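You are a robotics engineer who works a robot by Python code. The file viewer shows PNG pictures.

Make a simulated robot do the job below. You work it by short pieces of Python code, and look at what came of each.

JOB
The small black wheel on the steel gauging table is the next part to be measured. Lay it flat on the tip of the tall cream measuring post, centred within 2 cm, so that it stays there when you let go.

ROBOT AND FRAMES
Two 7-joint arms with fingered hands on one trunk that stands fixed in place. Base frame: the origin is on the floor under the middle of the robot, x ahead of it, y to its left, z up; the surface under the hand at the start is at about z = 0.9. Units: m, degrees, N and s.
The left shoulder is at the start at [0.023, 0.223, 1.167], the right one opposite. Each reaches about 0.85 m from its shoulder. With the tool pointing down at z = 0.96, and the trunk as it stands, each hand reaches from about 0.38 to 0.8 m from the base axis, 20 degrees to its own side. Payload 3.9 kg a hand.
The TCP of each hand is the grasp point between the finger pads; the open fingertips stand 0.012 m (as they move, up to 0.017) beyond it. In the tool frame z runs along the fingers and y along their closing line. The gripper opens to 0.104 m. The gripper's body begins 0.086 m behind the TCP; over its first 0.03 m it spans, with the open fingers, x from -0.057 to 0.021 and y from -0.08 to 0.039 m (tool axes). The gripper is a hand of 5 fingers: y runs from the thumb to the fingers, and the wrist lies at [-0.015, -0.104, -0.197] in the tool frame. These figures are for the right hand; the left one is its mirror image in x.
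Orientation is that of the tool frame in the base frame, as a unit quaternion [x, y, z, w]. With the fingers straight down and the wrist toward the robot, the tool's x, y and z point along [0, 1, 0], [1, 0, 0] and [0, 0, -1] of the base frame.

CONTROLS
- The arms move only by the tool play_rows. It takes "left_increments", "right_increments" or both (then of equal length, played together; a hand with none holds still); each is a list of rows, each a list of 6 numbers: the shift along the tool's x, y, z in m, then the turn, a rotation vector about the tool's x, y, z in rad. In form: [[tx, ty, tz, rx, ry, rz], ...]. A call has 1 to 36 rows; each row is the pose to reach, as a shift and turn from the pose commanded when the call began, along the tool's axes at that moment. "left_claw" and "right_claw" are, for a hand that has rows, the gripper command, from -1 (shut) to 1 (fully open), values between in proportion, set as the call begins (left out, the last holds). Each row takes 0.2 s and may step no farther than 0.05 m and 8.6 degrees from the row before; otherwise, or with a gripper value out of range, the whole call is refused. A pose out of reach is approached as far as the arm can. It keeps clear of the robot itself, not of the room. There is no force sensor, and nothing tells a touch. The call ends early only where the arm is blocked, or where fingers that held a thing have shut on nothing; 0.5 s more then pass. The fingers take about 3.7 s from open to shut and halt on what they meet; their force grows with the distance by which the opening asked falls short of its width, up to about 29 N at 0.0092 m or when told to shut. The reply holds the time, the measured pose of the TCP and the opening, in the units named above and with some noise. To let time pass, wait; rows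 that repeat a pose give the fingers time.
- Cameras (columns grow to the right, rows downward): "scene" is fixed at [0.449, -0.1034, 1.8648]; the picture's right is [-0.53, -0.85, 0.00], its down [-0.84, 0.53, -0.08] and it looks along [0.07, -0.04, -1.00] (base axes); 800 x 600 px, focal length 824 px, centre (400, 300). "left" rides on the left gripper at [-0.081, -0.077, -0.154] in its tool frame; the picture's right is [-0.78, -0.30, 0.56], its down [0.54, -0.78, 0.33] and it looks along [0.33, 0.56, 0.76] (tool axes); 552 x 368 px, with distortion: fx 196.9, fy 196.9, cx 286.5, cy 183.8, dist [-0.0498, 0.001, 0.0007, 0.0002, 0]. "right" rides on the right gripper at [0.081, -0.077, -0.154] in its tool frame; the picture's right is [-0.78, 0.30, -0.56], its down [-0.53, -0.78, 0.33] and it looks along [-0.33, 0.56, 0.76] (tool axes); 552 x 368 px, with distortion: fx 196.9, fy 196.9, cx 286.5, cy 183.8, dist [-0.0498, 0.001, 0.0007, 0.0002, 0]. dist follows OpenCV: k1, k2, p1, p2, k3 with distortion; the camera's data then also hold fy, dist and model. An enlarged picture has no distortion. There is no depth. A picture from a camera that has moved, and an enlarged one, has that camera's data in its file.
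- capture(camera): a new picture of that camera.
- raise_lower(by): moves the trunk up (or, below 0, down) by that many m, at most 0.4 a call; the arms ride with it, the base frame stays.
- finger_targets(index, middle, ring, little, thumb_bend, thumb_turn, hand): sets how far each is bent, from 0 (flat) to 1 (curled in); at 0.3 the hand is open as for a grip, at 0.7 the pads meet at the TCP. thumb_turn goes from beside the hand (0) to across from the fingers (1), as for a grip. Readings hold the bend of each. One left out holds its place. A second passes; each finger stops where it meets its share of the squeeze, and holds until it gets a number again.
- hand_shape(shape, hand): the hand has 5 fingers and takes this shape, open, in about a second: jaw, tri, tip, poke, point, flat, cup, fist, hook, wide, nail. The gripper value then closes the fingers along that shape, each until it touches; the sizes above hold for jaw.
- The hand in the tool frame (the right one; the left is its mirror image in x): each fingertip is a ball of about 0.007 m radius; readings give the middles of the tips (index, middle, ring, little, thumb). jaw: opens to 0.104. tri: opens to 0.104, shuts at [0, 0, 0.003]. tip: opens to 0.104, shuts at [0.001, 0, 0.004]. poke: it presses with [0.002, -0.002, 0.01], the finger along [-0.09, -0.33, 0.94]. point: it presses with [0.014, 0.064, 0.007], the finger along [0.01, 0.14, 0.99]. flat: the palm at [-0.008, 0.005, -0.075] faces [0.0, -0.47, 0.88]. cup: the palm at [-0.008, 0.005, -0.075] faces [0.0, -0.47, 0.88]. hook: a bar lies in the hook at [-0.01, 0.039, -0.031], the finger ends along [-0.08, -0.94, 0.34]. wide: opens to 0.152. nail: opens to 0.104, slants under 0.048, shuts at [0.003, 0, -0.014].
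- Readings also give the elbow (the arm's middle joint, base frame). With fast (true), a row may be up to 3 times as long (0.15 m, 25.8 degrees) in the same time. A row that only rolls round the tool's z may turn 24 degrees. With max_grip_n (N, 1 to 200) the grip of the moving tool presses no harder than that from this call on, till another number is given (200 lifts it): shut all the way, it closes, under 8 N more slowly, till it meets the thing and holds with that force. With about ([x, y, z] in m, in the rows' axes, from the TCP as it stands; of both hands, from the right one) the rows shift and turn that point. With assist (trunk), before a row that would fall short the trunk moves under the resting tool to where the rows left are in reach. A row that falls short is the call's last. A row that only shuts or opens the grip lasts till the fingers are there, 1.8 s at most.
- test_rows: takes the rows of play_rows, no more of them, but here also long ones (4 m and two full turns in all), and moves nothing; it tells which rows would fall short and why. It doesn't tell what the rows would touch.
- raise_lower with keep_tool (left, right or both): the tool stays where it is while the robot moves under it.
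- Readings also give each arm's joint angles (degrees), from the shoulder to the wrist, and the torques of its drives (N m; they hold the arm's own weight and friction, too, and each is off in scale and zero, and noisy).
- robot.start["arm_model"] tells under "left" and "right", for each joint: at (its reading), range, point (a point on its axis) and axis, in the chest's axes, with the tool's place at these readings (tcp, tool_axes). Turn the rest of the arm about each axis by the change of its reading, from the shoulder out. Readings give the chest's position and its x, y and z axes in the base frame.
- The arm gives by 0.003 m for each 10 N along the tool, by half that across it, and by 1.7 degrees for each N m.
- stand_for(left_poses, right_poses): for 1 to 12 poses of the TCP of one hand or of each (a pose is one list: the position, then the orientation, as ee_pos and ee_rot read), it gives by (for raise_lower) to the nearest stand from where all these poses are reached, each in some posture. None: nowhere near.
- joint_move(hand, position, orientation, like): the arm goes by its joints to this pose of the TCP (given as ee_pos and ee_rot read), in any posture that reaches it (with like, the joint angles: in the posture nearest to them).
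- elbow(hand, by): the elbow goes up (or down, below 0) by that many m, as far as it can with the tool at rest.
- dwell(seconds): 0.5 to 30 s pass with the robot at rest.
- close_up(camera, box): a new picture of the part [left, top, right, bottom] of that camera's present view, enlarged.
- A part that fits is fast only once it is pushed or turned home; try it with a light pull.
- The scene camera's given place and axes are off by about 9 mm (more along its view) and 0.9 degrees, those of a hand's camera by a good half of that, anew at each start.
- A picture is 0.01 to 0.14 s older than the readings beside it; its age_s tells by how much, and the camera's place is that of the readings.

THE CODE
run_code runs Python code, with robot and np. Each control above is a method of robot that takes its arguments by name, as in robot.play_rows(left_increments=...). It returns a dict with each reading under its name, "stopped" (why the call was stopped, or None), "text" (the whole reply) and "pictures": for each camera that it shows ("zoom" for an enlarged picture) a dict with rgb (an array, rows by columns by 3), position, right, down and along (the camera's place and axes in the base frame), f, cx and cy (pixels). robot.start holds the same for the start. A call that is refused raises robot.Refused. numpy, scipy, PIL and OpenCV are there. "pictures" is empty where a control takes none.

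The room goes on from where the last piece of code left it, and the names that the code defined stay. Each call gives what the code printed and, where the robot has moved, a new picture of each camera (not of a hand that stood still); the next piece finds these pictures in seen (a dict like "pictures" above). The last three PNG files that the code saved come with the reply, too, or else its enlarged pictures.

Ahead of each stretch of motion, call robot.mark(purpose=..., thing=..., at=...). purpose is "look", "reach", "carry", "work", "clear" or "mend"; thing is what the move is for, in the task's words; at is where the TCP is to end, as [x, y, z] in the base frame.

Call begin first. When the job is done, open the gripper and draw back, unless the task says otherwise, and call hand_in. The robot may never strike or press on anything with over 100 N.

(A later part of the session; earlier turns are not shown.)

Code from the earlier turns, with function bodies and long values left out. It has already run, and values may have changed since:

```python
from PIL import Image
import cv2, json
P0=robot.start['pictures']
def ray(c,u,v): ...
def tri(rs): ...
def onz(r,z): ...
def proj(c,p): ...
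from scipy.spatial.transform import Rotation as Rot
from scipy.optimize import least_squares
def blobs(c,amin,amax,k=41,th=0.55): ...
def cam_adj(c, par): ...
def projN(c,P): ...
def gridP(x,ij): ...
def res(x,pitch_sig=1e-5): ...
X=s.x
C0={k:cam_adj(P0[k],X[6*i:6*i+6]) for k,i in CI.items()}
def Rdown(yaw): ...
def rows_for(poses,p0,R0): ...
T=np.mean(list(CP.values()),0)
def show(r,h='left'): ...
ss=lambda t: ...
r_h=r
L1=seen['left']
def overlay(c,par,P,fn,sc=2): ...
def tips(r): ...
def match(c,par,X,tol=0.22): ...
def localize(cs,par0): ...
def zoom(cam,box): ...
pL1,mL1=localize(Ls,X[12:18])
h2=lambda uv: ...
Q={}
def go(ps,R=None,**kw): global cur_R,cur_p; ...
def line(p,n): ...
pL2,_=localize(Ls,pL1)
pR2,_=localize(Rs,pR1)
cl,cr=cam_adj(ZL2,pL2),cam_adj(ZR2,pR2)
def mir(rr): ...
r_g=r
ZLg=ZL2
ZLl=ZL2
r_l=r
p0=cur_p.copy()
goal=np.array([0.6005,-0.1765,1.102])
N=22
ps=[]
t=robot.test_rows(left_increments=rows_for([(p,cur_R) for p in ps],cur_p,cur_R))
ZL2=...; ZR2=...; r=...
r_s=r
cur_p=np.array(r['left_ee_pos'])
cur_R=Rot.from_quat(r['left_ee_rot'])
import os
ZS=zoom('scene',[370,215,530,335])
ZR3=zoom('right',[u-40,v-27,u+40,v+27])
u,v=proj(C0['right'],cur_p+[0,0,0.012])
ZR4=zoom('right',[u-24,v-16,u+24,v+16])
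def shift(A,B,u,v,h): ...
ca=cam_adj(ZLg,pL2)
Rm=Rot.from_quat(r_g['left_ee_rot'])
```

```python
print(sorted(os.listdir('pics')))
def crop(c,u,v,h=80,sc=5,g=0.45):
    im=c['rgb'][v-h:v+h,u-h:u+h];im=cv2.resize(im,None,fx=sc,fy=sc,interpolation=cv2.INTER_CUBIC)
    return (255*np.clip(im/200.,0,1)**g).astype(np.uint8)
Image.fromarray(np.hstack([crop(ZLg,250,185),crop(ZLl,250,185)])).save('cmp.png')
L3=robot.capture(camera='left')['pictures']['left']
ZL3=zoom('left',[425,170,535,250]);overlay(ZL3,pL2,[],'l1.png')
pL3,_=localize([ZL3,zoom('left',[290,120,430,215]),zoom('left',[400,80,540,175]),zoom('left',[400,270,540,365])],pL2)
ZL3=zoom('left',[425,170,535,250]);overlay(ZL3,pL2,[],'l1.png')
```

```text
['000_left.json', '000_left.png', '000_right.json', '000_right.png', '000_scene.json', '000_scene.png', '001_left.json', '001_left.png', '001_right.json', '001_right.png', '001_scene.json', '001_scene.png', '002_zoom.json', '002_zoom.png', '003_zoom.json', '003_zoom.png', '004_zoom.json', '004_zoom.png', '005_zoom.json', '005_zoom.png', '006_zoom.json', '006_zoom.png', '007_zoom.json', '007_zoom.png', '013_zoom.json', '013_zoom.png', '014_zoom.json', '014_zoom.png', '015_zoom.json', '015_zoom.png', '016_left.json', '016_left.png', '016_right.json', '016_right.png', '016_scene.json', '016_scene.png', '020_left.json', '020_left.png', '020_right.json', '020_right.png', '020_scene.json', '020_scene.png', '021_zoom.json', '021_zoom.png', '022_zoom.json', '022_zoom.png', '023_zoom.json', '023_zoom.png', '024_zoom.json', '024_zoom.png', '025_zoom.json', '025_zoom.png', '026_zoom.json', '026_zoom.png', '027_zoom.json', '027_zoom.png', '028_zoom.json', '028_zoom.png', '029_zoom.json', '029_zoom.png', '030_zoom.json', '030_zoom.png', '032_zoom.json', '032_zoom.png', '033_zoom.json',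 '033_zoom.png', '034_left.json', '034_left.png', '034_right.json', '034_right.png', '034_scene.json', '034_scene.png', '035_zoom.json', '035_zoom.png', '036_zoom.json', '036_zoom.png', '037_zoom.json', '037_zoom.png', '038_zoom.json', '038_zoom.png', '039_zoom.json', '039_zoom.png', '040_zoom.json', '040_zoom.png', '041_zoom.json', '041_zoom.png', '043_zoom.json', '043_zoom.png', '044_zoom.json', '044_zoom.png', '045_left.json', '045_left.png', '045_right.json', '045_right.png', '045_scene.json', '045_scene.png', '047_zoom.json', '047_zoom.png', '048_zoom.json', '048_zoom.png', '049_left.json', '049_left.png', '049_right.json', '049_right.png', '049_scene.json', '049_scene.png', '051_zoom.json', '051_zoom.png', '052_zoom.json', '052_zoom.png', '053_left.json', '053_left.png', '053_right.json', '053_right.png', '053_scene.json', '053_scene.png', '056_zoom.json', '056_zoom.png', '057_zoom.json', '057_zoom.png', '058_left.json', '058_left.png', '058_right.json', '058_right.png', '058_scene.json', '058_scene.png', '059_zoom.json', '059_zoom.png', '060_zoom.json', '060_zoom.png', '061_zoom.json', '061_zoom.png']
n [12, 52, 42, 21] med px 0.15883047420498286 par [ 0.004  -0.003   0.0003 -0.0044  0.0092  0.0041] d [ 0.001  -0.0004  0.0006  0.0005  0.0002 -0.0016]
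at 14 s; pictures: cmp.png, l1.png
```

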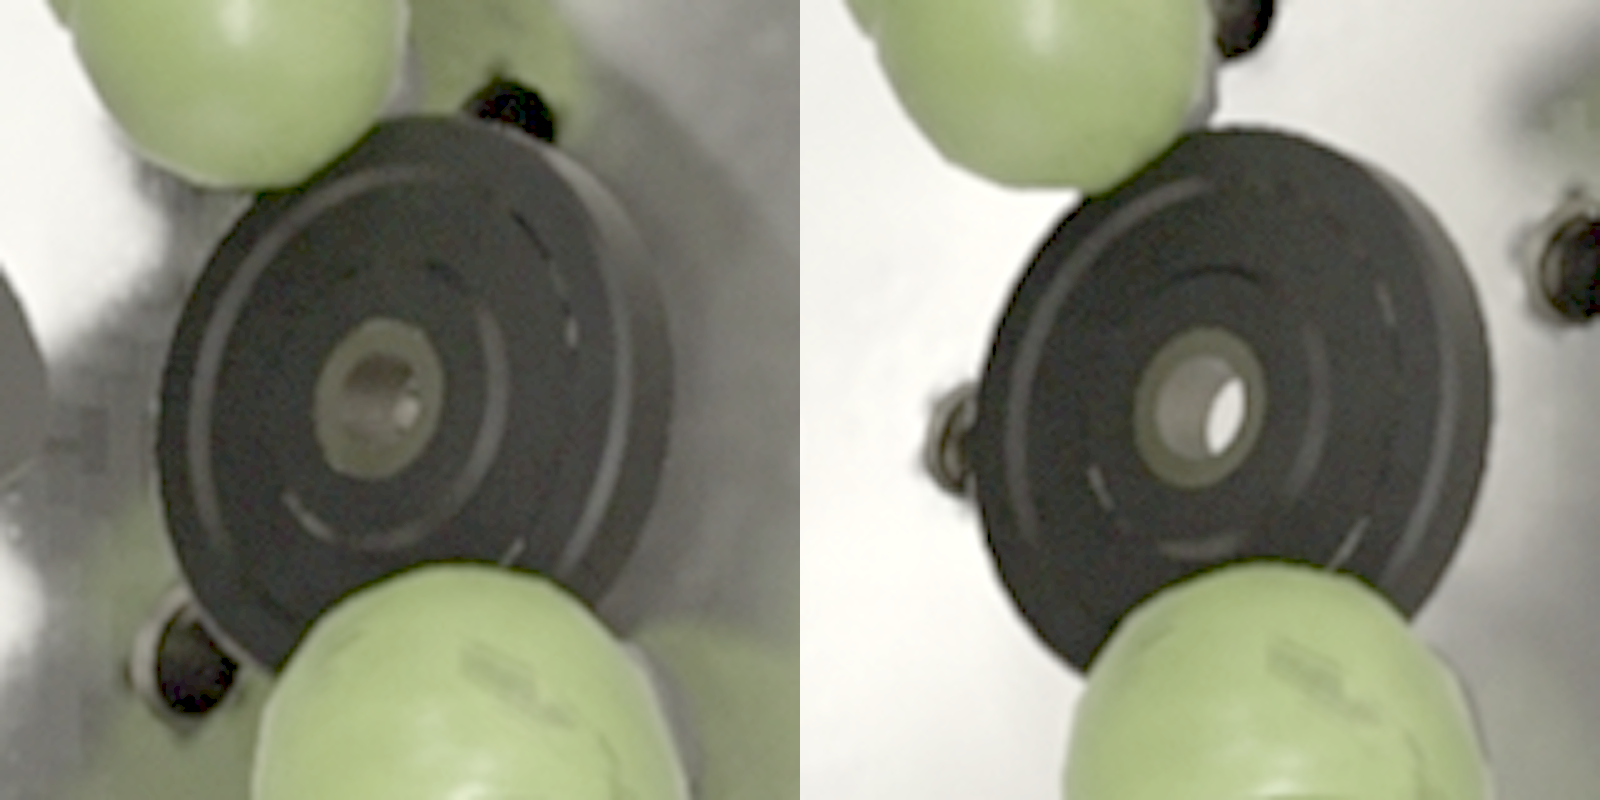

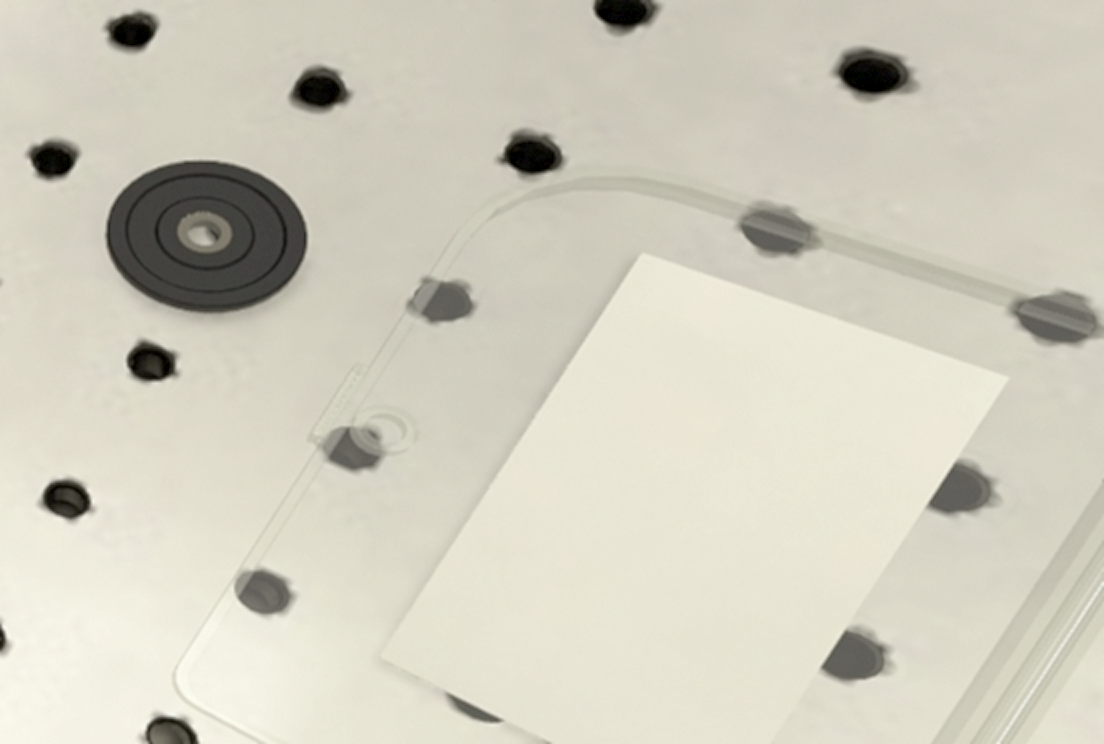

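```python
cs_,cr3,cl3=cam_adj(ZS,X[:6]),cam_adj(ZR3,pR2),cam_adj(ZL3,pL3)
for k,(a_,b_,c_) in {'wheel':((395.5,258),(574,369),(204,231.5)),'ring':((400,405),(367,460),(385,429)),'latch':((365,392),(360,408),(308,438)),'card':((562,366),(532,632),(642,253))}.items():
    p,e=tri([ray(cs_,*a_),ray(cr3,*h2(b_)),ray(cl3,*h2(c_))]);print(k,p,np.array(e))
    if k=='wheel':W2=p
rim=np.array([onz(ray(cs_,*uv),0.902) for uv in ((225,492),(365,392),(410,365),(500,315),(540,305),(580,320),(610,355),(697,500))]);print(rim)
rp=np.array(r_s['right_ee_pos']);rR=Rot.from_quat(r_s['right_ee_rot'])
for yaw in (45,55,65,75):
    R=Rdown(yaw)
    print(yaw,'post',R.inv().apply(T-W2),'rim',R.inv().apply(rim[3:7]-W2)[:,:2].round(3).tolist())
    poses=[(W2+[0,0,0.06],R),(W2+[0,0,-0.008],R),(W2+[0,0,0.22],R),(T+[0,0,0.03],R),(T,R),(T+[0,0,0.08],R)]
    print(robot.test_rows(right_increments=rows_for(poses,rp,rR))['text'])
```

```text
wheel [ 0.5272 -0.221   0.9007] [0.0001 0.     0.0001]
ring [ 0.4973 -0.203   0.9017] [0.0004 0.0001 0.0003]
latch [ 0.5041 -0.1973  0.9031] [0.0002 0.0001 0.0001]
card [ 0.4846 -0.2405  0.8989] [0.0003 0.0002 0.0001]
[[ 0.5017 -0.1568  0.902 ]
 [ 0.504  -0.1975  0.902 ]
 [ 0.5037 -0.2099  0.902 ]
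 [ 0.5023 -0.2344  0.902 ]
 [ 0.4992 -0.2437  0.902 ]
 [ 0.4912 -0.2498  0.902 ]
 [ 0.4804 -0.2513  0.902 ]
 [ 0.4405 -0.2499  0.902 ]]
45 post [-0.0188  0.0821 -0.1941] rim [[0.008, -0.027], [0.004, -0.036], [0.005, -0.046], [0.012, -0.054]]
right hand would fall short: row 1, 2, 3, 4, 5, 6 (row 1: joint 7 at its end (1 is at the shoulder); short by 0.064 m and 9.0 degrees; another posture of the arm reaches the last pose; with assist the robot looks for a place from which the rows are in reach)
right fingertips at the last pose, as now bent (base frame): [[0.634, -0.13, 1.173], [0.647, -0.141, 1.172], [0.659, -0.153, 1.176], [0.668, -0.165, 1.195], [0.556, -0.217, 1.174]]
55 post [-0.0328  0.0776 -0.1941] rim [[0.013, -0.025], [0.01, -0.035], [0.013, -0.044], [0.021, -0.052]]
right hand would fall short: row 1, 2, 3, 4, 5, 6 (row 1: joint 7 at its end (1 is at the shoulder); short by 0.115 m and 22.0 degrees; another posture of the arm reaches the last pose; with assist the robot looks for a place from which the rows are in reach)
right fingertips at the last pose, as now bent (base frame): [[0.626, -0.124, 1.173], [0.64, -0.133, 1.172], [0.654, -0.143, 1.176], [0.666, -0.153, 1.195], [0.564, -0.223, 1.174]]
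65 post [-0.0458  0.0707 -0.1941] rim [[0.017, -0.023], [0.016, -0.032], [0.02, -0.041], [0.03, -0.047]]
right hand would fall short: row 1, 2, 3, 4, 5, 6 (row 1: joint 7 at its end (1 is at the shoulder); short by 0.161 m and 32.0 degrees; another posture of the arm reaches the last pose; with assist the robot looks for a place from which the rows are in reach)
right fingertips at the last pose, as now bent (base frame): [[0.617, -0.12, 1.173], [0.633, -0.126, 1.172], [0.648, -0.133, 1.176], [0.661, -0.141, 1.195], [0.573, -0.229, 1.174]]
75 post [-0.0574  0.0617 -0.1941] rim [[0.021, -0.019], [0.021, -0.029], [0.027, -0.037], [0.037, -0.041]]
right hand would fall short: row 1, 2, 3, 4, 5, 6 (row 1: joint 7 at its end (1 is at the shoulder); short by 0.184 m and 44.0 degrees; another posture of the arm reaches the last pose; with assist the robot looks for a place from which the rows are in reach)
right fingertips at the last pose, as now bent (base frame): [[0.607, -0.117, 1.173], [0.624, -0.121, 1.172], [0.64, -0.125, 1.176], [0.654, -0.131, 1.195], [0.582, -0.232, 1.174]]
at 14 s; pictures: scene
```

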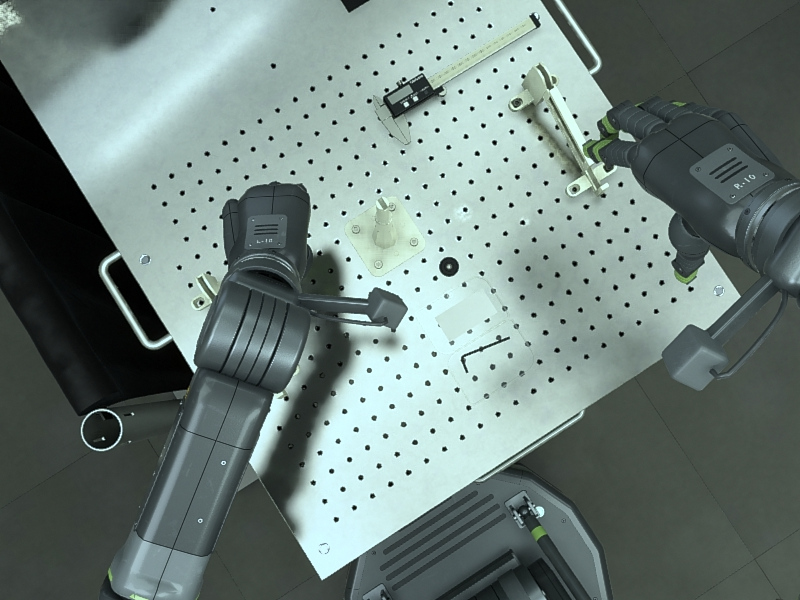

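```python
AM=robot.start['arm_model']
chp=np.array(r_s['chest position']);chR=np.array(r_s['chest axes']).T
def fk(h,q,dz=0):
    m=AM[h];Rr=np.eye(3);tt=np.zeros(3);ptsj=[]
    for i in range(7):
        p=np.array(m['point'][i]);ax=np.array(m['axis'][i]);ptsj.append(Rr@p+tt)
        Ri=Rot.from_rotvec(ax/np.linalg.norm(ax)*np.radians(q[i]-m['at'][i])).as_matrix()
        tt=Rr@(p-Ri@p)+tt;Rr=Rr@Ri
    o=chp+[0,0,dz]
    return o+chR@(Rr@np.array(m['tcp'])+tt),Rot.from_matrix(chR@Rr@np.array(m['tool_axes']).T),o+np.array(ptsj)@chR.T
def ik(h,p,R,q0,dz=0,mar=3):
    rg=np.array(AM[h]['range']);lo,hi=rg[:,0]+mar,rg[:,1]-mar;q0=np.clip(q0,lo+.1,hi-.1)
    def f(q):
        a,b,_=fk(h,q,dz);return np.r_[(a-p)*1000,(R.inv()*b).as_rotvec()*200,(q-q0)*0.003]
    s=least_squares(f,q0,bounds=(lo,hi),max_nfev=60);return s.x,np.linalg.norm(s.fun[:6])
print(fk('left',r_s['left_joint angles'])[0],fk('right',r_s['right_joint angles'])[0])
for h,yaws in (('right',(55,-70,-85)),('left',(-68,))):
    for yaw in yaws:
        q=np.array(r_s[h+'_joint angles'])
        for nm,p in (('pick',W2+[0,0,-0.008]),('up',W2+[0,0,0.21]),('post',T)):
            q,e=ik(h,p,Rdown(yaw),q);print(h,yaw,nm,q.round(0),round(e,1),'elbow',fk(h,q)[2][3].round(2))
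for yaw in (-68,):
    R=Rdown(yaw)
    poses=[(W2+[0,0,0.06],R),(W2+[0,0,-0.008],R),(W2+[0,0,0.05],R),(W2+[0,0,0.21],Rdown(-35)),(T+[0,0,0.02],Rdown(-30)),(T,Rdown(-30)),(T+[0,0,0.05],Rdown(-30))]
    print(robot.test_rows(right_increments=rows_for(poses,rp,rR))['text'])
    print(robot.test_rows(left_increments=rows_for(poses,cur_p,cur_R))['text'])
```

```text
[ 0.6196 -0.0869  1.0641] [ 0.4604 -0.3241  1.2567]
right 55 pick [ 119.   45. -144.  103.  -95.   15. -169.] 40.8 elbow [ 0.25 -0.44  1.26]
right 55 up [ 105.   55.  -82.  103.  -90.   69. -169.] 66.0 elbow [ 0.22 -0.48  1.21]
right 55 post [ 112.   44.  -98.   92.  -90.   55. -169.] 71.1 elbow [ 0.26 -0.43  1.25]
right -70 pick [  78.   32.  -83.   91. -133.  112.  -57.] 0.0 elbow [ 0.31 -0.38  1.1 ]
right -70 up [ 119.   29. -103.   87. -100.  112.  -61.] 0.0 elbow [ 0.29 -0.37  1.29]
right -70 post [ 114.   15. -104.   63. -102.  107.  -70.] 0.0 elbow [ 0.33 -0.29  1.28]
right -85 pick [  85.   28.  -93.   84. -120.  112.  -42.] 0.0 elbow [ 0.32 -0.36  1.13]
right -85 up [ 123.   23. -113.   79.  -89.  112.  -50.] 0.0 elbow [ 0.29 -0.34  1.32]
right -85 post [ 116.    8. -114.   52.  -91.  109.  -61.] 0.0 elbow [ 0.33 -0.25  1.29]
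left -68 pick [ 82. -12. -87.  48.  85. -50. -10.] 0.0 elbow [0.33 0.13 1.11]
left -68 up [102. -16. -73.  41.  92. -70. -11.] 0.0 elbow [0.33 0.12 1.22]
left -68 post [105. -20. -90.  16. 117. -68. -33.] 5.1 elbow [0.32 0.09 1.23]
every row is in reach
right fingertips at the last pose, as now bent (base frame): [[0.651, -0.199, 1.143], [0.643, -0.214, 1.142], [0.635, -0.229, 1.146], [0.626, -0.241, 1.165], [0.547, -0.146, 1.144]]
every row is in reach
left fingertips at the last pose, as now bent (base frame): [[0.602, -0.183, 1.158], [0.599, -0.166, 1.192], [0.604, -0.151, 1.2], [0.609, -0.14, 1.206], [0.587, -0.172, 1.16]]
at 14 s; pictures: scene
```

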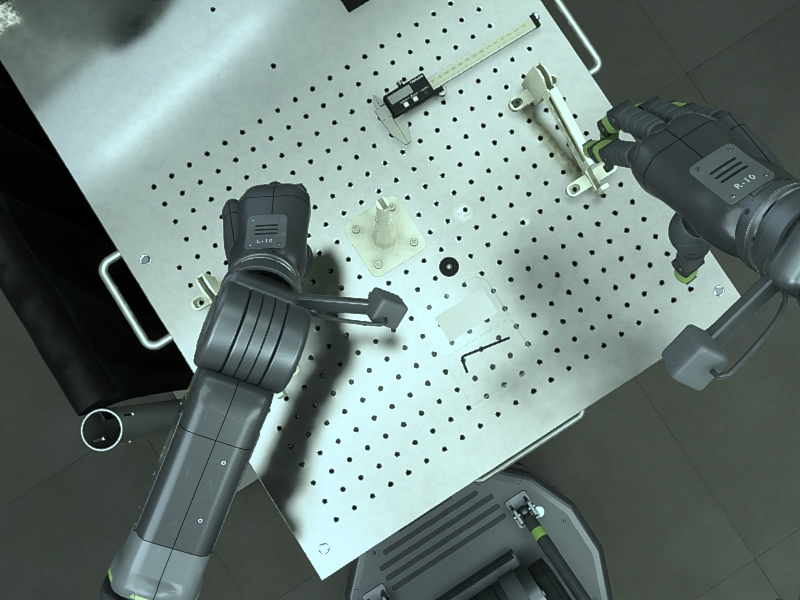

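```python
def clearance(p,R):
    best=9
    for z,rad in [(0.897+h,r_) for h,r_ in zip(np.linspace(0.004,0.198,30),np.interp(np.linspace(0.004,0.198,30),[0,0.06,0.125,0.126,0.2],[0.016,0.0098,0.0095,0.0065,0.0065]))]:
        q=R.inv().apply(np.array([T[0],T[1],z])-p)
        d1=np.linalg.norm(np.maximum(0,np.maximum(np.array([-0.024,-0.08,-0.14])-q,q-np.array([0.058,0.065,0.0]))))
        d2=np.linalg.norm(q-[-0.081,-0.077,-0.16])-0.035
        d3=np.linalg.norm(q-[0.015,-0.104,-0.197])-0.06
        d4=np.linalg.norm(q-[0.015,-0.06,-0.15])-0.045
        best=min(best,min(d1,d2,d3,d4)-rad)
    return best
hov2=np.array([0.528,-0.2225,0.906])
ctrl=np.array([cur_p,[0.50,-0.06,1.05],[0.50,-0.225,1.03],[0.523,-0.2225,0.97],hov2])
from math import comb
def bez(c,s): n=len(c)-1;return sum(comb(n,k)*s**k*(1-s)**(n-k)*c[k] for k in range(n+1))
N=16;ps=[bez(ctrl,ss(i/N)) for i in range(1,N+1)];Rs_=[Rdown(-30-38*ss(i/N/0.65)) for i in range(1,N+1)]
for p,R in zip(ps,Rs_):print(p,round(clearance(p,R),3))
print(robot.test_rows(left_increments=rows_for(list(zip(ps,Rs_)),cur_p,cur_R))['text'])
```

```text
[ 0.6147 -0.0884  1.0633] 0.053
[ 0.6007 -0.0866  1.0614] 0.045
[ 0.5815 -0.0875  1.0584] 0.029
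[ 0.5611 -0.0944  1.0538] 0.015
[ 0.5427 -0.1084  1.0475] 0.016
[ 0.5285 -0.1285  1.039 ] 0.009
[ 0.5193 -0.1517  1.028 ] -0.006
[ 0.515  -0.1745  1.0144] 0.006
[ 0.5146 -0.1938  0.9984] 0.016
[ 0.5166 -0.2078  0.9807] 0.02
[ 0.5198 -0.2164  0.9625] 0.02
[ 0.5229 -0.2206  0.9449] 0.018
[ 0.5254 -0.2221  0.9293] 0.014
[ 0.527  -0.2225  0.9169] 0.012
[ 0.5278 -0.2225  0.9089] 0.01
[ 0.528  -0.2225  0.906 ] 0.01
every row is in reach
left fingertips at the last pose, as now bent (base frame): [[0.527, -0.23, 0.919], [0.535, -0.215, 0.953], [0.548, -0.207, 0.961], [0.559, -0.201, 0.967], [0.522, -0.213, 0.921]]
at 14 s; pictures: scene
```

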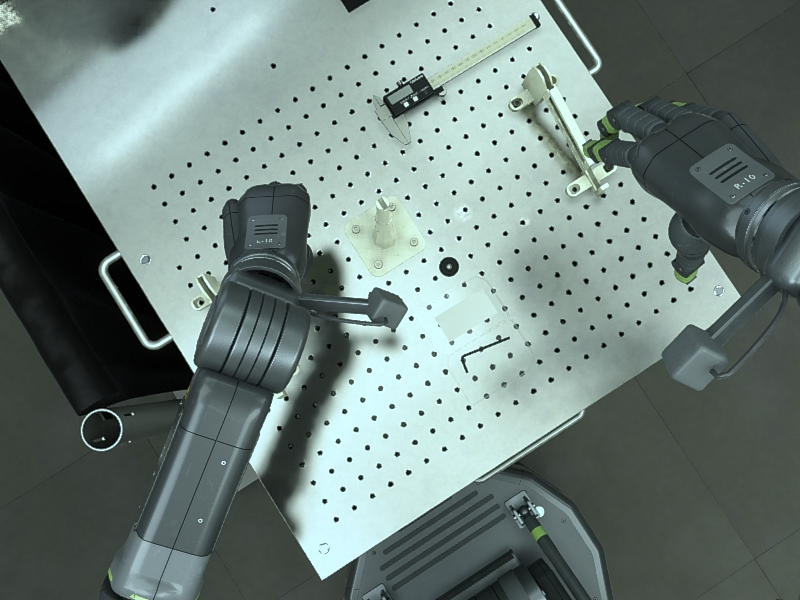

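```python
ctrl=np.array([cur_p,[0.47,-0.03,1.06],[0.465,-0.225,1.04],[0.515,-0.2225,0.97],hov2])
N=16;ps=[bez(ctrl,ss(i/N)) for i in range(1,N+1)];Rs_=[Rdown(-30-38*ss(i/N/0.6)) for i in range(1,N+1)]
cl_=[round(clearance(p,R),3) for p,R in zip(ps,Rs_)];print(cl_)
t=robot.test_rows(left_increments=rows_for(list(zip(ps,Rs_)),cur_p,cur_R));print(t['text'])
if 'every row is in reach' in t['text'] and min(cl_[:12])>=0.014:
    robot.mark(purpose='mend',thing='small black wheel',at=[0.528,-0.222,0.892])
    r=go(ps,Rs_,left_claw=2*0.033/0.104-1)
    Ls=[zoom('left',[330,200,510,320]),zoom('left',[300,60,450,160]),zoom('left',[240,250,420,368]),zoom('left',[280,140,400,220])]
    pL4,_=localize(Ls,pL3)
    ZL2=zoom('left',[240,180,330,262]);u,v=proj(C0['right'],W2);ZR2=zoom('right',[u-30,v-20,u+30,v+20])
    overlay(ZL2,pL4,[(W2,0)],'l1.png');overlay(ZR2,pR2,[(W2,0)],'r1.png')
```

```text
[np.float64(0.053), np.float64(0.046), np.float64(0.032), np.float64(0.032), np.float64(0.039), np.float64(0.03), np.float64(0.015), np.float64(0.025), np.float64(0.033), np.float64(0.034), np.float64(0.03), np.float64(0.024), np.float64(0.018), np.float64(0.013), np.float64(0.01), np.float64(0.01)]
every row is in reach
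left fingertips at the last pose, as now bent (base frame): [[0.527, -0.23, 0.919], [0.535, -0.215, 0.953], [0.548, -0.207, 0.961], [0.559, -0.201, 0.967], [0.522, -0.213, 0.921]]
stopped None t 17.3
  ee_pos [0.5291, -0.2223, 0.9058]
  ee_rot [0.982, 0.189, 0.0, -0.001]
  opening 0.0334
  bend [0.7, 0.93, 0.95, 0.96, 0.5, 1.0]
  fingertips [[-0.0017, 0.0227, -0.0143], [0.0088, -0.0038, -0.0467], [0.0251, -0.007, -0.0553], [0.0364, -0.0077, -0.0627], [-0.0022, -0.0239, -0.0155]]
  joint angles [83.5, -12.0, -86.6, 48.4, 86.0, -51.4, -10.2]
  joint torques [19.08, -2.25, 6.14, 1.84, 0.26, 0.69, 0.02]
  elbow [0.3367, 0.1357, 1.1209]
  chest [-0.0158, -0.0022, 1.1686]
  cmd [ 0.528  -0.2225  0.906 ]
n [5, 22, 9, 8] med px 0.19888160502103602 par [ 0.0023 -0.0036  0.0008 -0.0047  0.0114  0.0056] d [-0.0017 -0.0007  0.0005 -0.0003  0.0022  0.0015]
at 17 s; pictures: scene, left, l1.png, r1.png
```

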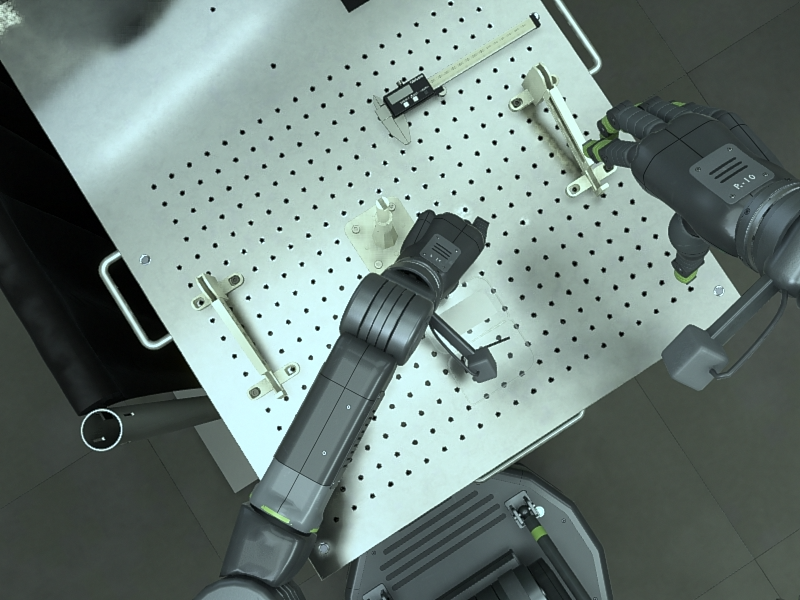

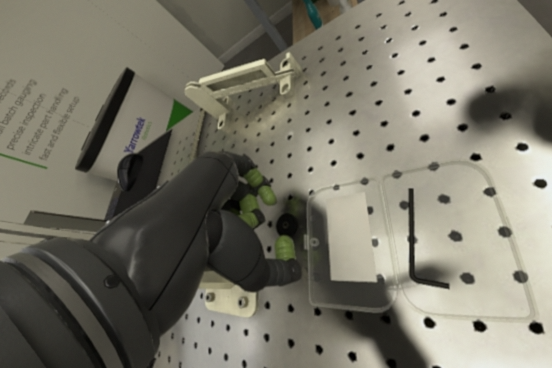

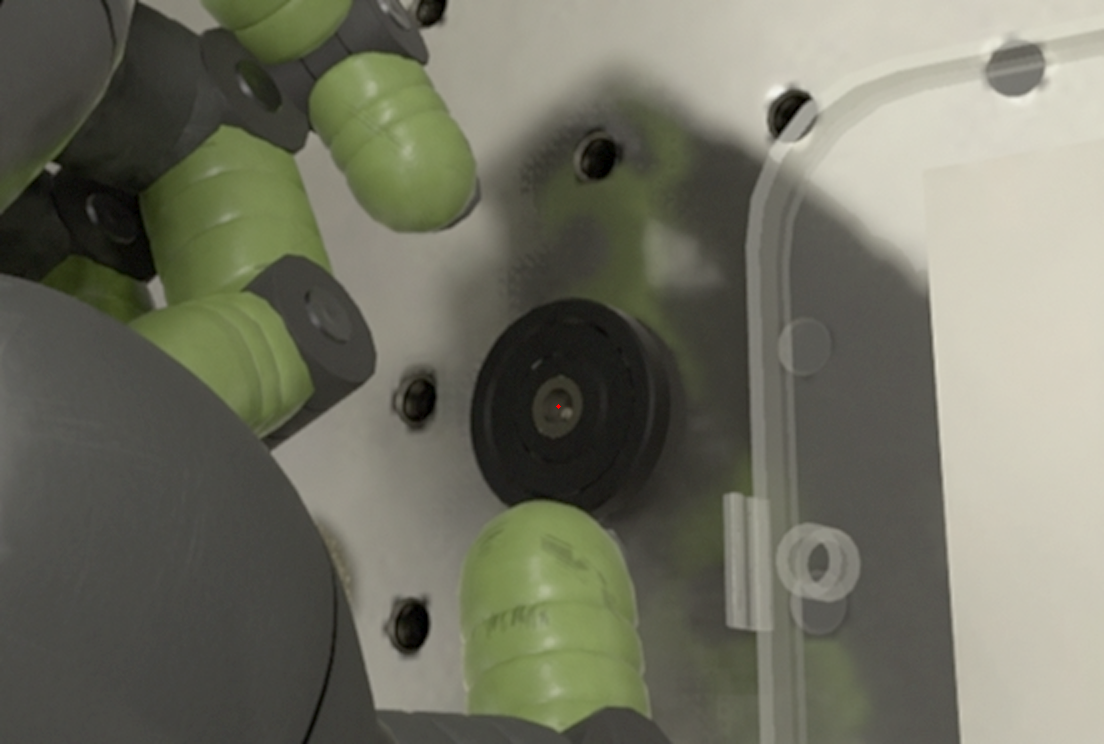

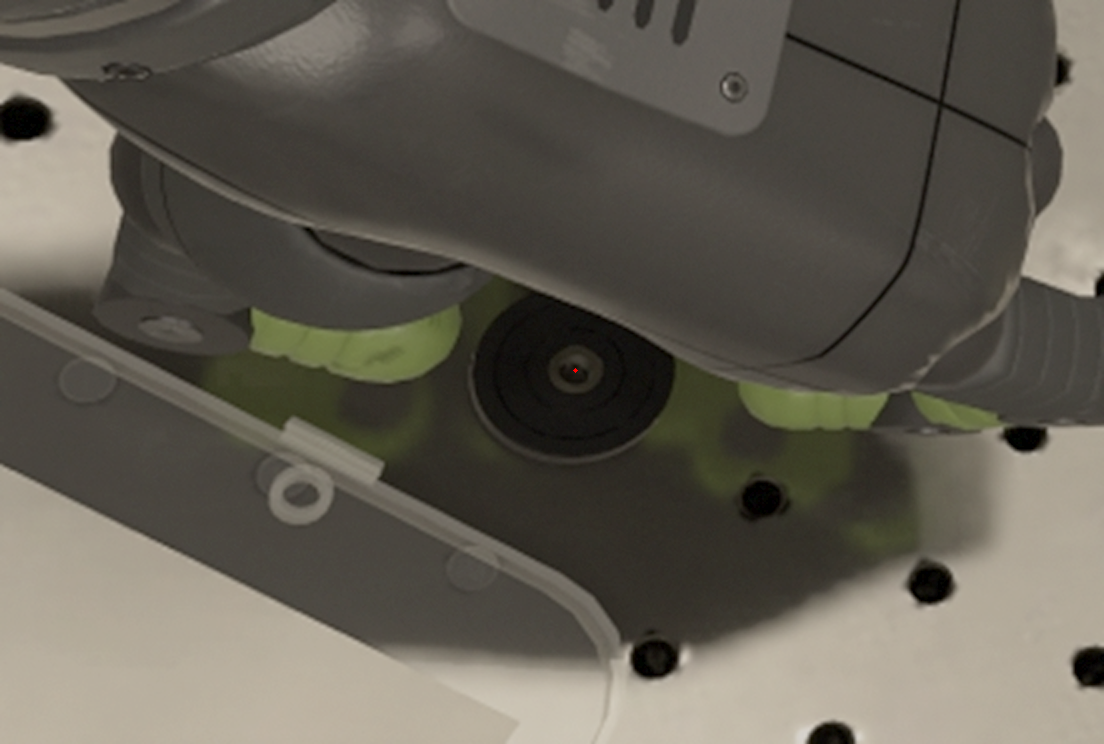

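```python
def loadpic(n):
    j=json.load(open(f'pics/{n}.json'));c={k:(np.array(v) if isinstance(v,list) else v) for k,v in j.items()}
    c['rgb']=np.array(Image.open(f'pics/{n}.png'));return c
print(json.load(open('pics/043_zoom.json')))
pLm=np.mean([pL1,pL2,pL3,pL4],0);print(pLm)
ee=np.array(r['left_ee_pos']);Rm=Rot.from_quat(r['left_ee_rot'])
# the hand camera in the tool frame (nominal mount + mean fitted error)
def cam_tool(c):
    d={k:v for k,v in c.items()}
    d['position']=np.array([-0.081,-0.077,-0.154])
    for k,v in zip(('right','down','along'),AX): d[k]=v
    return cam_adj(d,pLm)
AX=np.mean([[Rot.from_quat(rr['left_ee_rot']).inv().apply(c[k]) for k in ('right','down','along')] for rr,c in ((robot.start,P0['left']),(r_h,L1),(r_g,ZLg),(r_l,ZLl),(r_s,L3),(r,ZL2))],0);print(AX)
print([Rot.from_quat(rr['left_ee_rot']).inv().apply(c['position']-rr['left_ee_pos']) for rr,c in ((robot.start,P0['left']),(r_h,L1),(r_g,ZLg),(r_l,ZLl),(r_s,L3),(r,ZL2))])
def tool_pose(c,par):
    a=cam_adj(c,par);b=cam_tool(c)
    Ra=np.array([a['right'],a['down'],a['along']]).T;Rb=np.array([b['right'],b['down'],b['along']]).T
    R=Ra@Rb.T;return a['position']-R@b['position'],Rot.from_matrix(R)
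pt,Rt=tool_pose(ZL2,pL4);print('tool (grid frame)',pt,'wheel in tool',Rt.inv().apply(W2-pt))
c32=loadpic('032_zoom');pt0,Rt0=tool_pose(c32,pL2);w0=Rt0.inv().apply(Q['wheel']-pt0);print('1st try, 6.8 mm above contact',w0)
ct=cam_tool(ZL2)
zc=w0[2]-0.0068
for nm,uv in (('1st try down',(485,362)),('1st try shut',(492,369))):print(nm,onz(ray(ct,*h2(uv)),zc))
for nm,uv in (('index shut',(437,220)),('thumb shut',(528,518))):print(nm,onz(ray(ct,*h2(uv)),zc-0.0035))
for nm,uv in (('thumb nail corner',(597,470)),('index nail corner',(503,250))):print(nm,onz(ray(ct,*h2(uv)),zc+0.0035))
```

```text
{'position': [0.5128, -0.1203, 1.046], 'right': [-0.6406, -0.5277, -0.5578], 'down': [-0.4068, 0.8493, -0.3363], 'along': [0.6513, 0.0116, -0.7587], 'f': 885.8, 'cx': 282.7, 'cy': 17.0, 'age_s': 0.02}
[ 0.0031 -0.0029  0.0004 -0.0054  0.0102  0.0051]
[[-0.7756 -0.297   0.557 ]
 [ 0.5361 -0.7759  0.3326]
 [ 0.3333  0.5566  0.761 ]]
[array([-0.082 , -0.0779, -0.153 ]), array([-0.0823, -0.077 , -0.1557]), array([-0.0817, -0.0788, -0.1542]), array([-0.0827, -0.0791, -0.1528]), array([-0.0805, -0.0783, -0.1548]), array([-0.0825, -0.0782, -0.1543])]
tool (grid frame) [ 0.528  -0.2225  0.9064] wheel in tool [-0.0002 -0.0017  0.0058]
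1st try, 6.8 mm above contact [-0.0027  0.0013 -0.0008]
1st try down [-0.001   0.0005 -0.0076]
1st try shut [-0.0015 -0.0006 -0.0076]
index shut [-0.0027  0.0158 -0.0111]
thumb shut [-0.0023 -0.0178 -0.0111]
thumb nail corner [-0.0073 -0.0142 -0.0041]
index nail corner [-0.0053  0.0125 -0.0041]
at 17 s; pictures: none, as the robot has not moved
```

```python
ZR5=zoom('right',[u-24,v-14,u+24,v+18])
im=cv2.resize(cv2.GaussianBlur(ZR5['rgb'],(0,0),0.8),None,fx=2,fy=2,interpolation=cv2.INTER_CUBIC)
Image.fromarray((255*np.clip(im/70.,0,1)**0.8).astype(np.uint8)).save('r1.png')
cr5=cam_adj(ZR2,pR2)
for nm,uv,h in (('thumb nail',(372,408),0.0138),('index nail',(752,433),0.013)):
    p=onz(mir(ray(cr5,*h2(uv))),X[20]+h);print(nm,Rt.inv().apply(p-pt))
cl5=cam_adj(ZL2,pL4)
p=onz(mir(ray(cl5,*h2((577,248)))),X[20]+0.0135);print('index nail L',Rt.inv().apply(p-pt))
c33=cam_adj(loadpic('033_zoom'),pR2)
for nm,uv,h in (('thumb nail',(318,535),0.0075),('index nail',(784,390),0.0067)):
    p=onz(mir(ray(c33,*h2(uv))),X[20]+h);print(nm,Rt0.inv().apply(p-pt0))
for nm,uv,h in (('thumb nail',(662,595),0.0075),('index nail',(505,222),0.0067)):
    p=onz(mir(ray(cam_adj(c32,pL2),*h2(uv))),X[20]+h);print(nm,Rt0.inv().apply(p-pt0))
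```

```text
thumb nail [-0.0043 -0.0233 -0.0041]
index nail [-0.0011  0.0229 -0.0034]
index nail L [-0.0005  0.023  -0.0039]
thumb nail [-0.0032 -0.0239 -0.0045]
index nail [-0.0008  0.024  -0.0037]
thumb nail [-0.0021 -0.0235 -0.0045]
index nail [ 0.0007  0.0237 -0.0037]
at 17 s; pictures: r1.png
```

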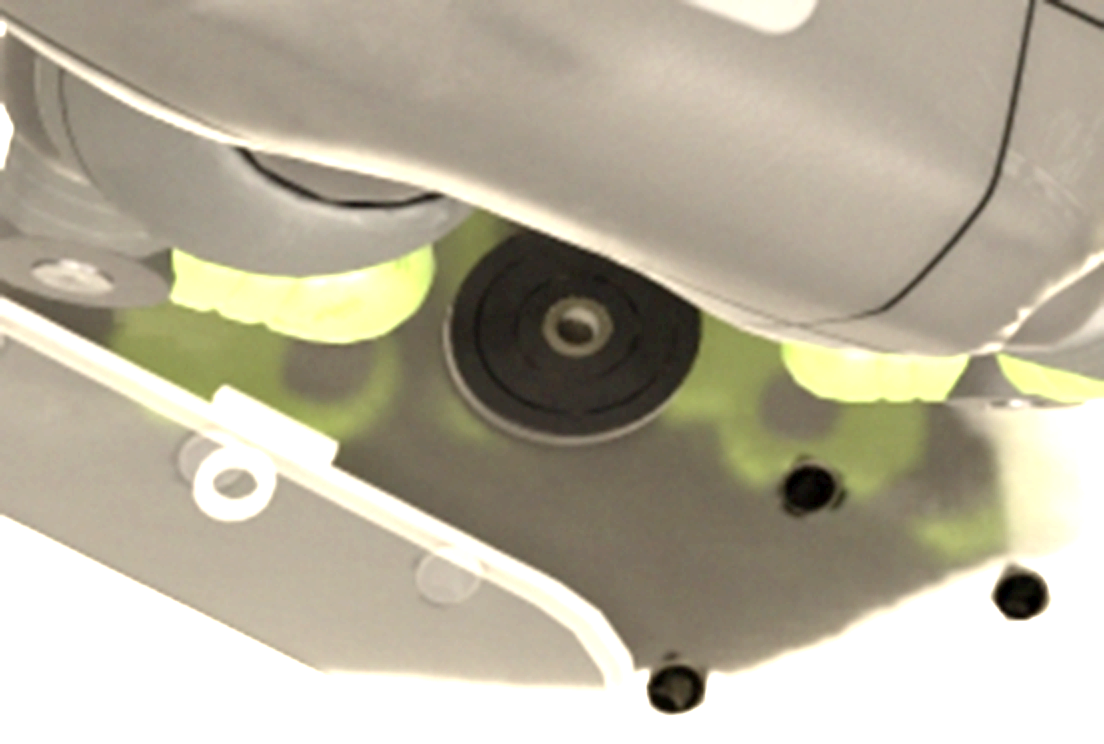

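```python
d=cur_R.apply([0.0016,-0.0011,0])
p0=cur_p.copy()
r=go([p0+d*a_+[0,0,-dz] for a_,dz in ((0.4,0.003),(0.9,0.008),(1,0.0125),(1,0.0145))])
ZL2=zoom('left',[240,180,330,262]);ZR2=zoom('right',[u-24,v-14,u+24,v+18])
overlay(ZL2,pL4,[],'l1.png');overlay(ZR2,pR2,[],'r1.png')
print('target px',2*projN(cam_tool(ZL2),[-0.002,-0.0006,-0.0076])+0.5)
```

```text
stopped None t 18.5
  ee_pos [0.5286, -0.2209, 0.8931]
  ee_rot [0.982, 0.189, 0.0, 0.0]
  opening 0.0331
  bend [0.7, 0.93, 0.95, 0.96, 0.5, 1.0]
  fingertips [[-0.0017, 0.0227, -0.0143], [0.0088, -0.0038, -0.0467], [0.0251, -0.007, -0.0553], [0.0364, -0.0077, -0.0627], [-0.0022, -0.0239, -0.0155]]
  joint angles [82.0, -12.1, -86.8, 47.6, 85.3, -50.3, -11.0]
  joint torques [16.86, -1.54, 4.59, 1.97, 0.16, 0.24, 0.0]
  elbow [0.3343, 0.1357, 1.1113]
  chest [-0.0161, -0.002, 1.1686]
  cmd [ 0.5291 -0.2209  0.8915]
target px [[495.2797 366.5972]]
at 19 s; pictures: scene, left, l1.png, r1.png
```

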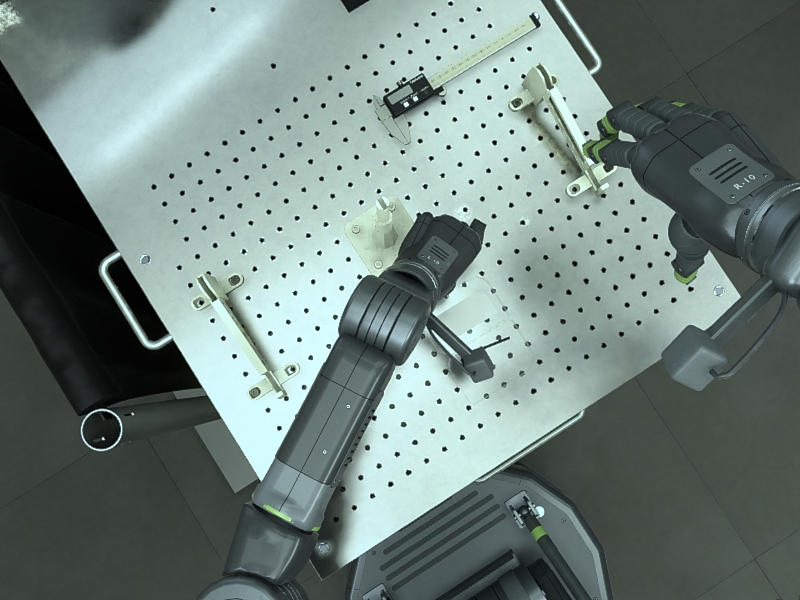

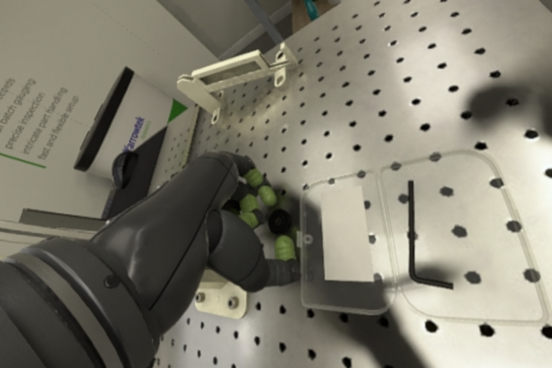

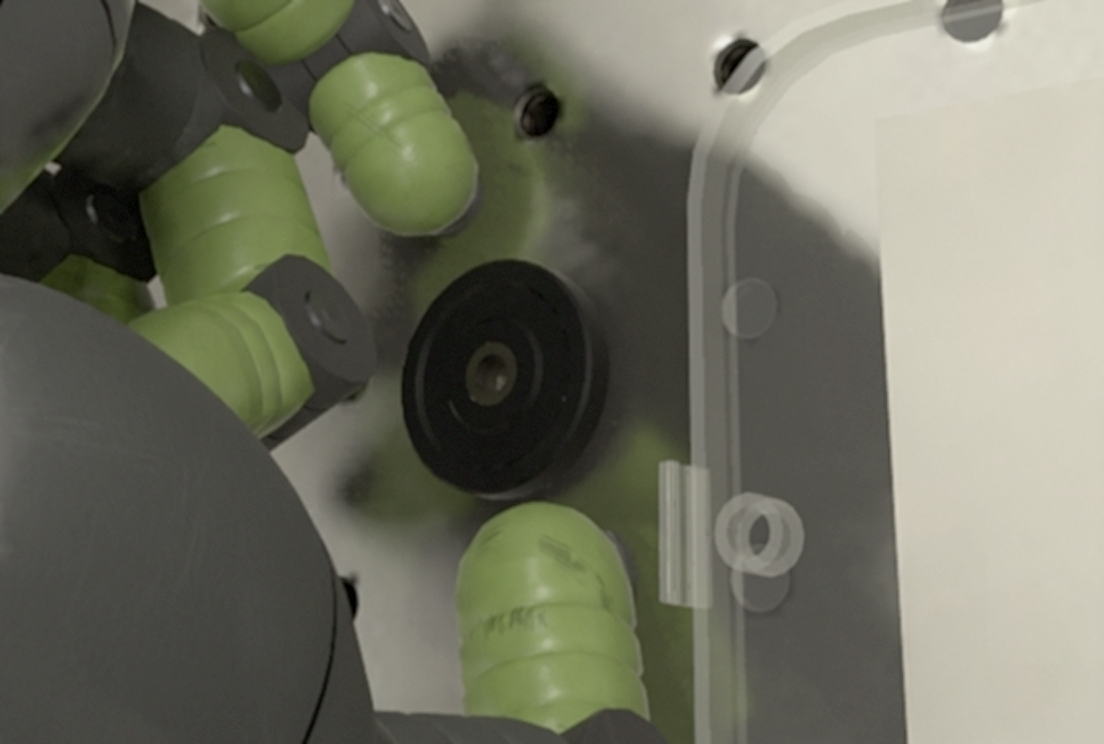

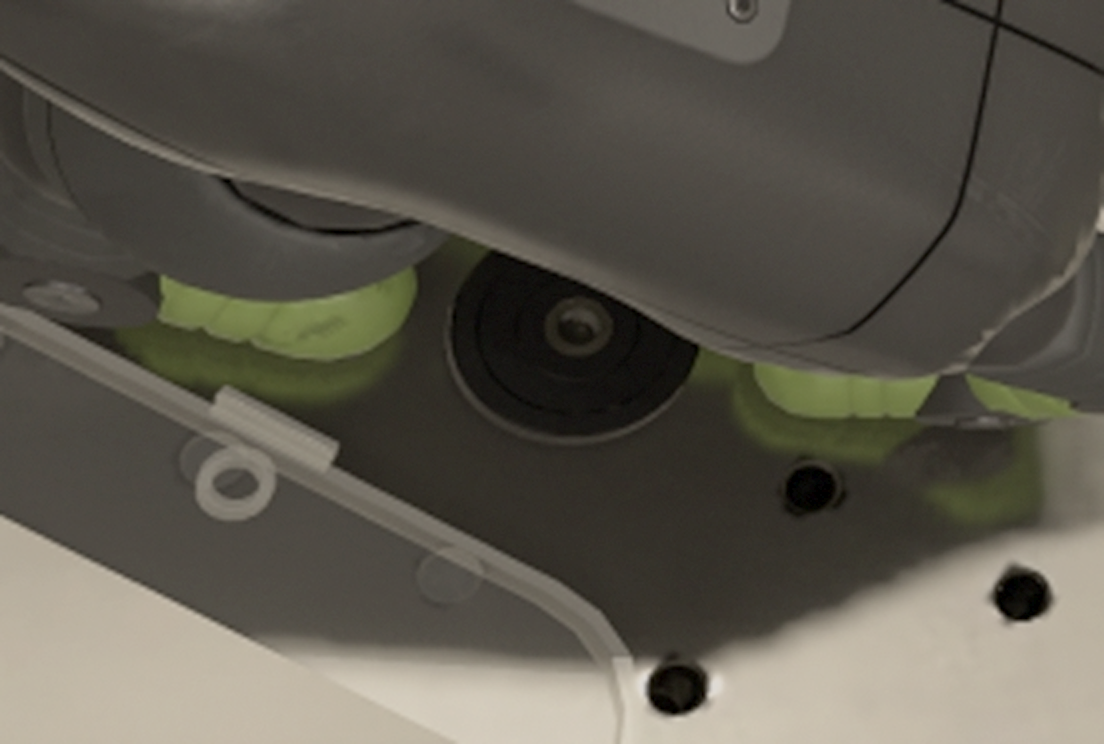

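```python
r=go([cur_p],left_claw=-1,max_grip_n=1.5)
ZL2=zoom('left',[240,180,330,262]);ZR2=zoom('right',[u-24,v-14,u+24,v+18])
overlay(ZL2,pL4,[],'l1.png');overlay(ZR2,pR2,[],'r1.png')
```

```text
stopped None t 19.9
  ee_pos [0.5284, -0.2213, 0.8929]
  ee_rot [0.982, 0.188, 0.0, 0.0]
  opening 0.0212
  bend [0.73, 0.94, 0.96, 0.97, 0.5, 1.0]
  fingertips [[-0.002, 0.0167, -0.0144], [0.0086, -0.0044, -0.0493], [0.0245, -0.0067, -0.0564], [0.0364, -0.0082, -0.0641], [-0.0008, -0.0187, -0.0152]]
  joint angles [82.0, -12.1, -86.8, 47.6, 85.3, -50.3, -11.0]
  joint torques [17.36, -1.0, 4.45, 2.06, 0.05, 0.21, 0.05]
  elbow [0.3343, 0.1357, 1.1113]
  chest [-0.016, -0.0023, 1.1686]
  cmd [ 0.5291 -0.2209  0.8915]
at 20 s; pictures: scene, left, l1.png, r1.png
```

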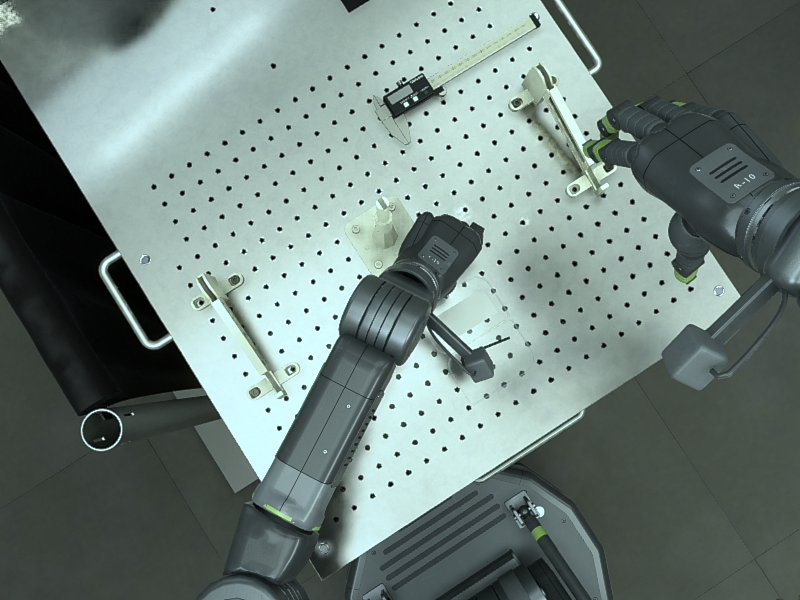

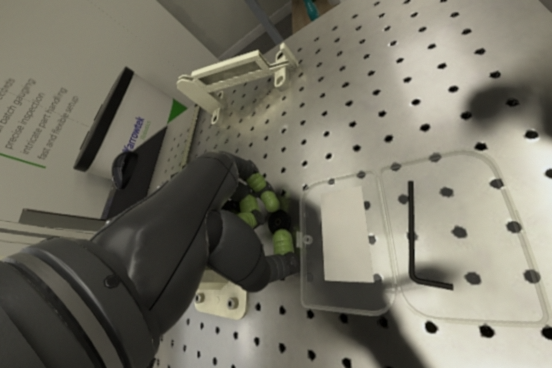

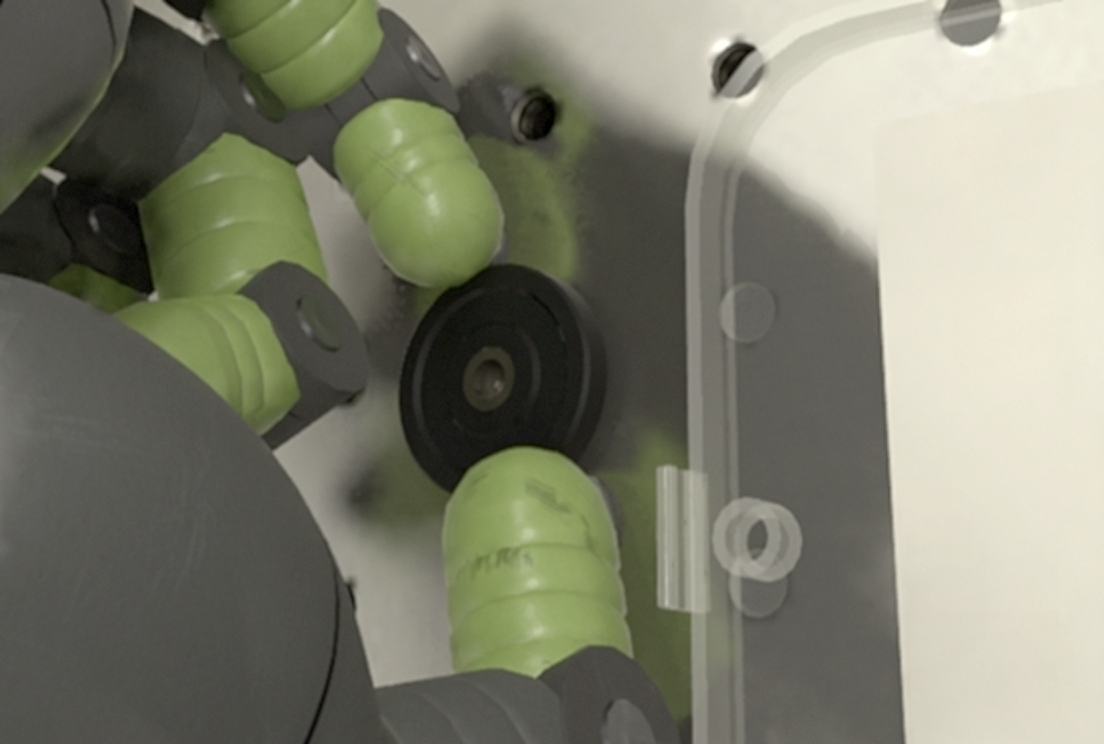

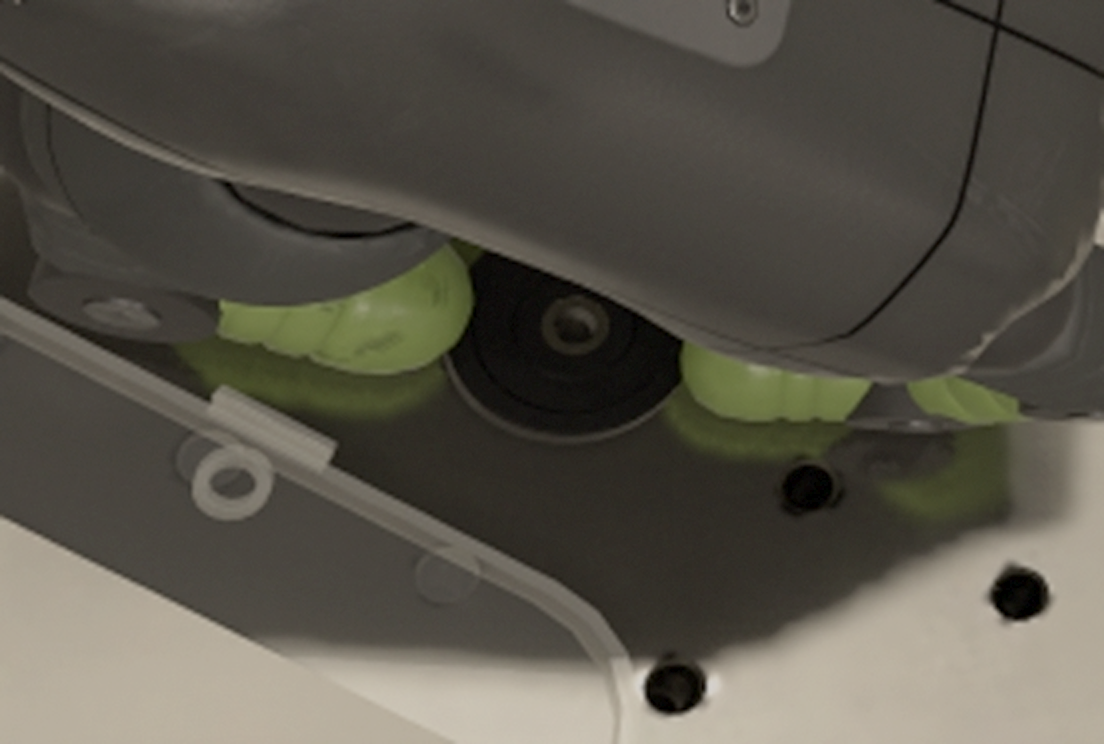

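```python
ZLg2=ZL2;ZRg2=ZR2
p0=cur_p.copy()
r=go([p0+[0,0,dz] for dz in (0.0004,0.0012,0.0025,0.005,0.009)])
ZL2=zoom('left',[240,180,330,262]);ZR2=zoom('right',[u-24,v-14,u+24,v+18])
overlay(ZL2,pL4,[],'l1.png');overlay(ZR2,pR2,[],'r1.png')
Image.fromarray(np.hstack([crop(ZLg2,250,185),crop(ZL2,250,185)])).save('cmp.png')
```

```text
stopped None t 21.3
  ee_pos [0.5278, -0.2213, 0.9005]
  ee_rot [0.982, 0.189, 0.0, -0.001]
  opening 0.0184
  bend [0.72, 0.95, 0.97, 0.98, 0.5, 1.0]
  fingertips [[-0.0035, 0.0161, -0.0128], [0.0092, -0.0042, -0.0497], [0.0257, -0.006, -0.0581], [0.0364, -0.0082, -0.0641], [-0.0022, -0.0182, -0.0155]]
  joint angles [82.7, -11.9, -86.4, 48.4, 85.3, -51.1, -10.4]
  joint torques [19.59, -1.1, 5.92, 2.08, 0.17, 0.62, 0.05]
  elbow [0.337, 0.136, 1.1148]
  chest [-0.0158, -0.0022, 1.1686]
  cmd [ 0.5291 -0.2209  0.9005]
at 21 s; pictures: scene, left, l1.png, r1.png, cmp.png
```

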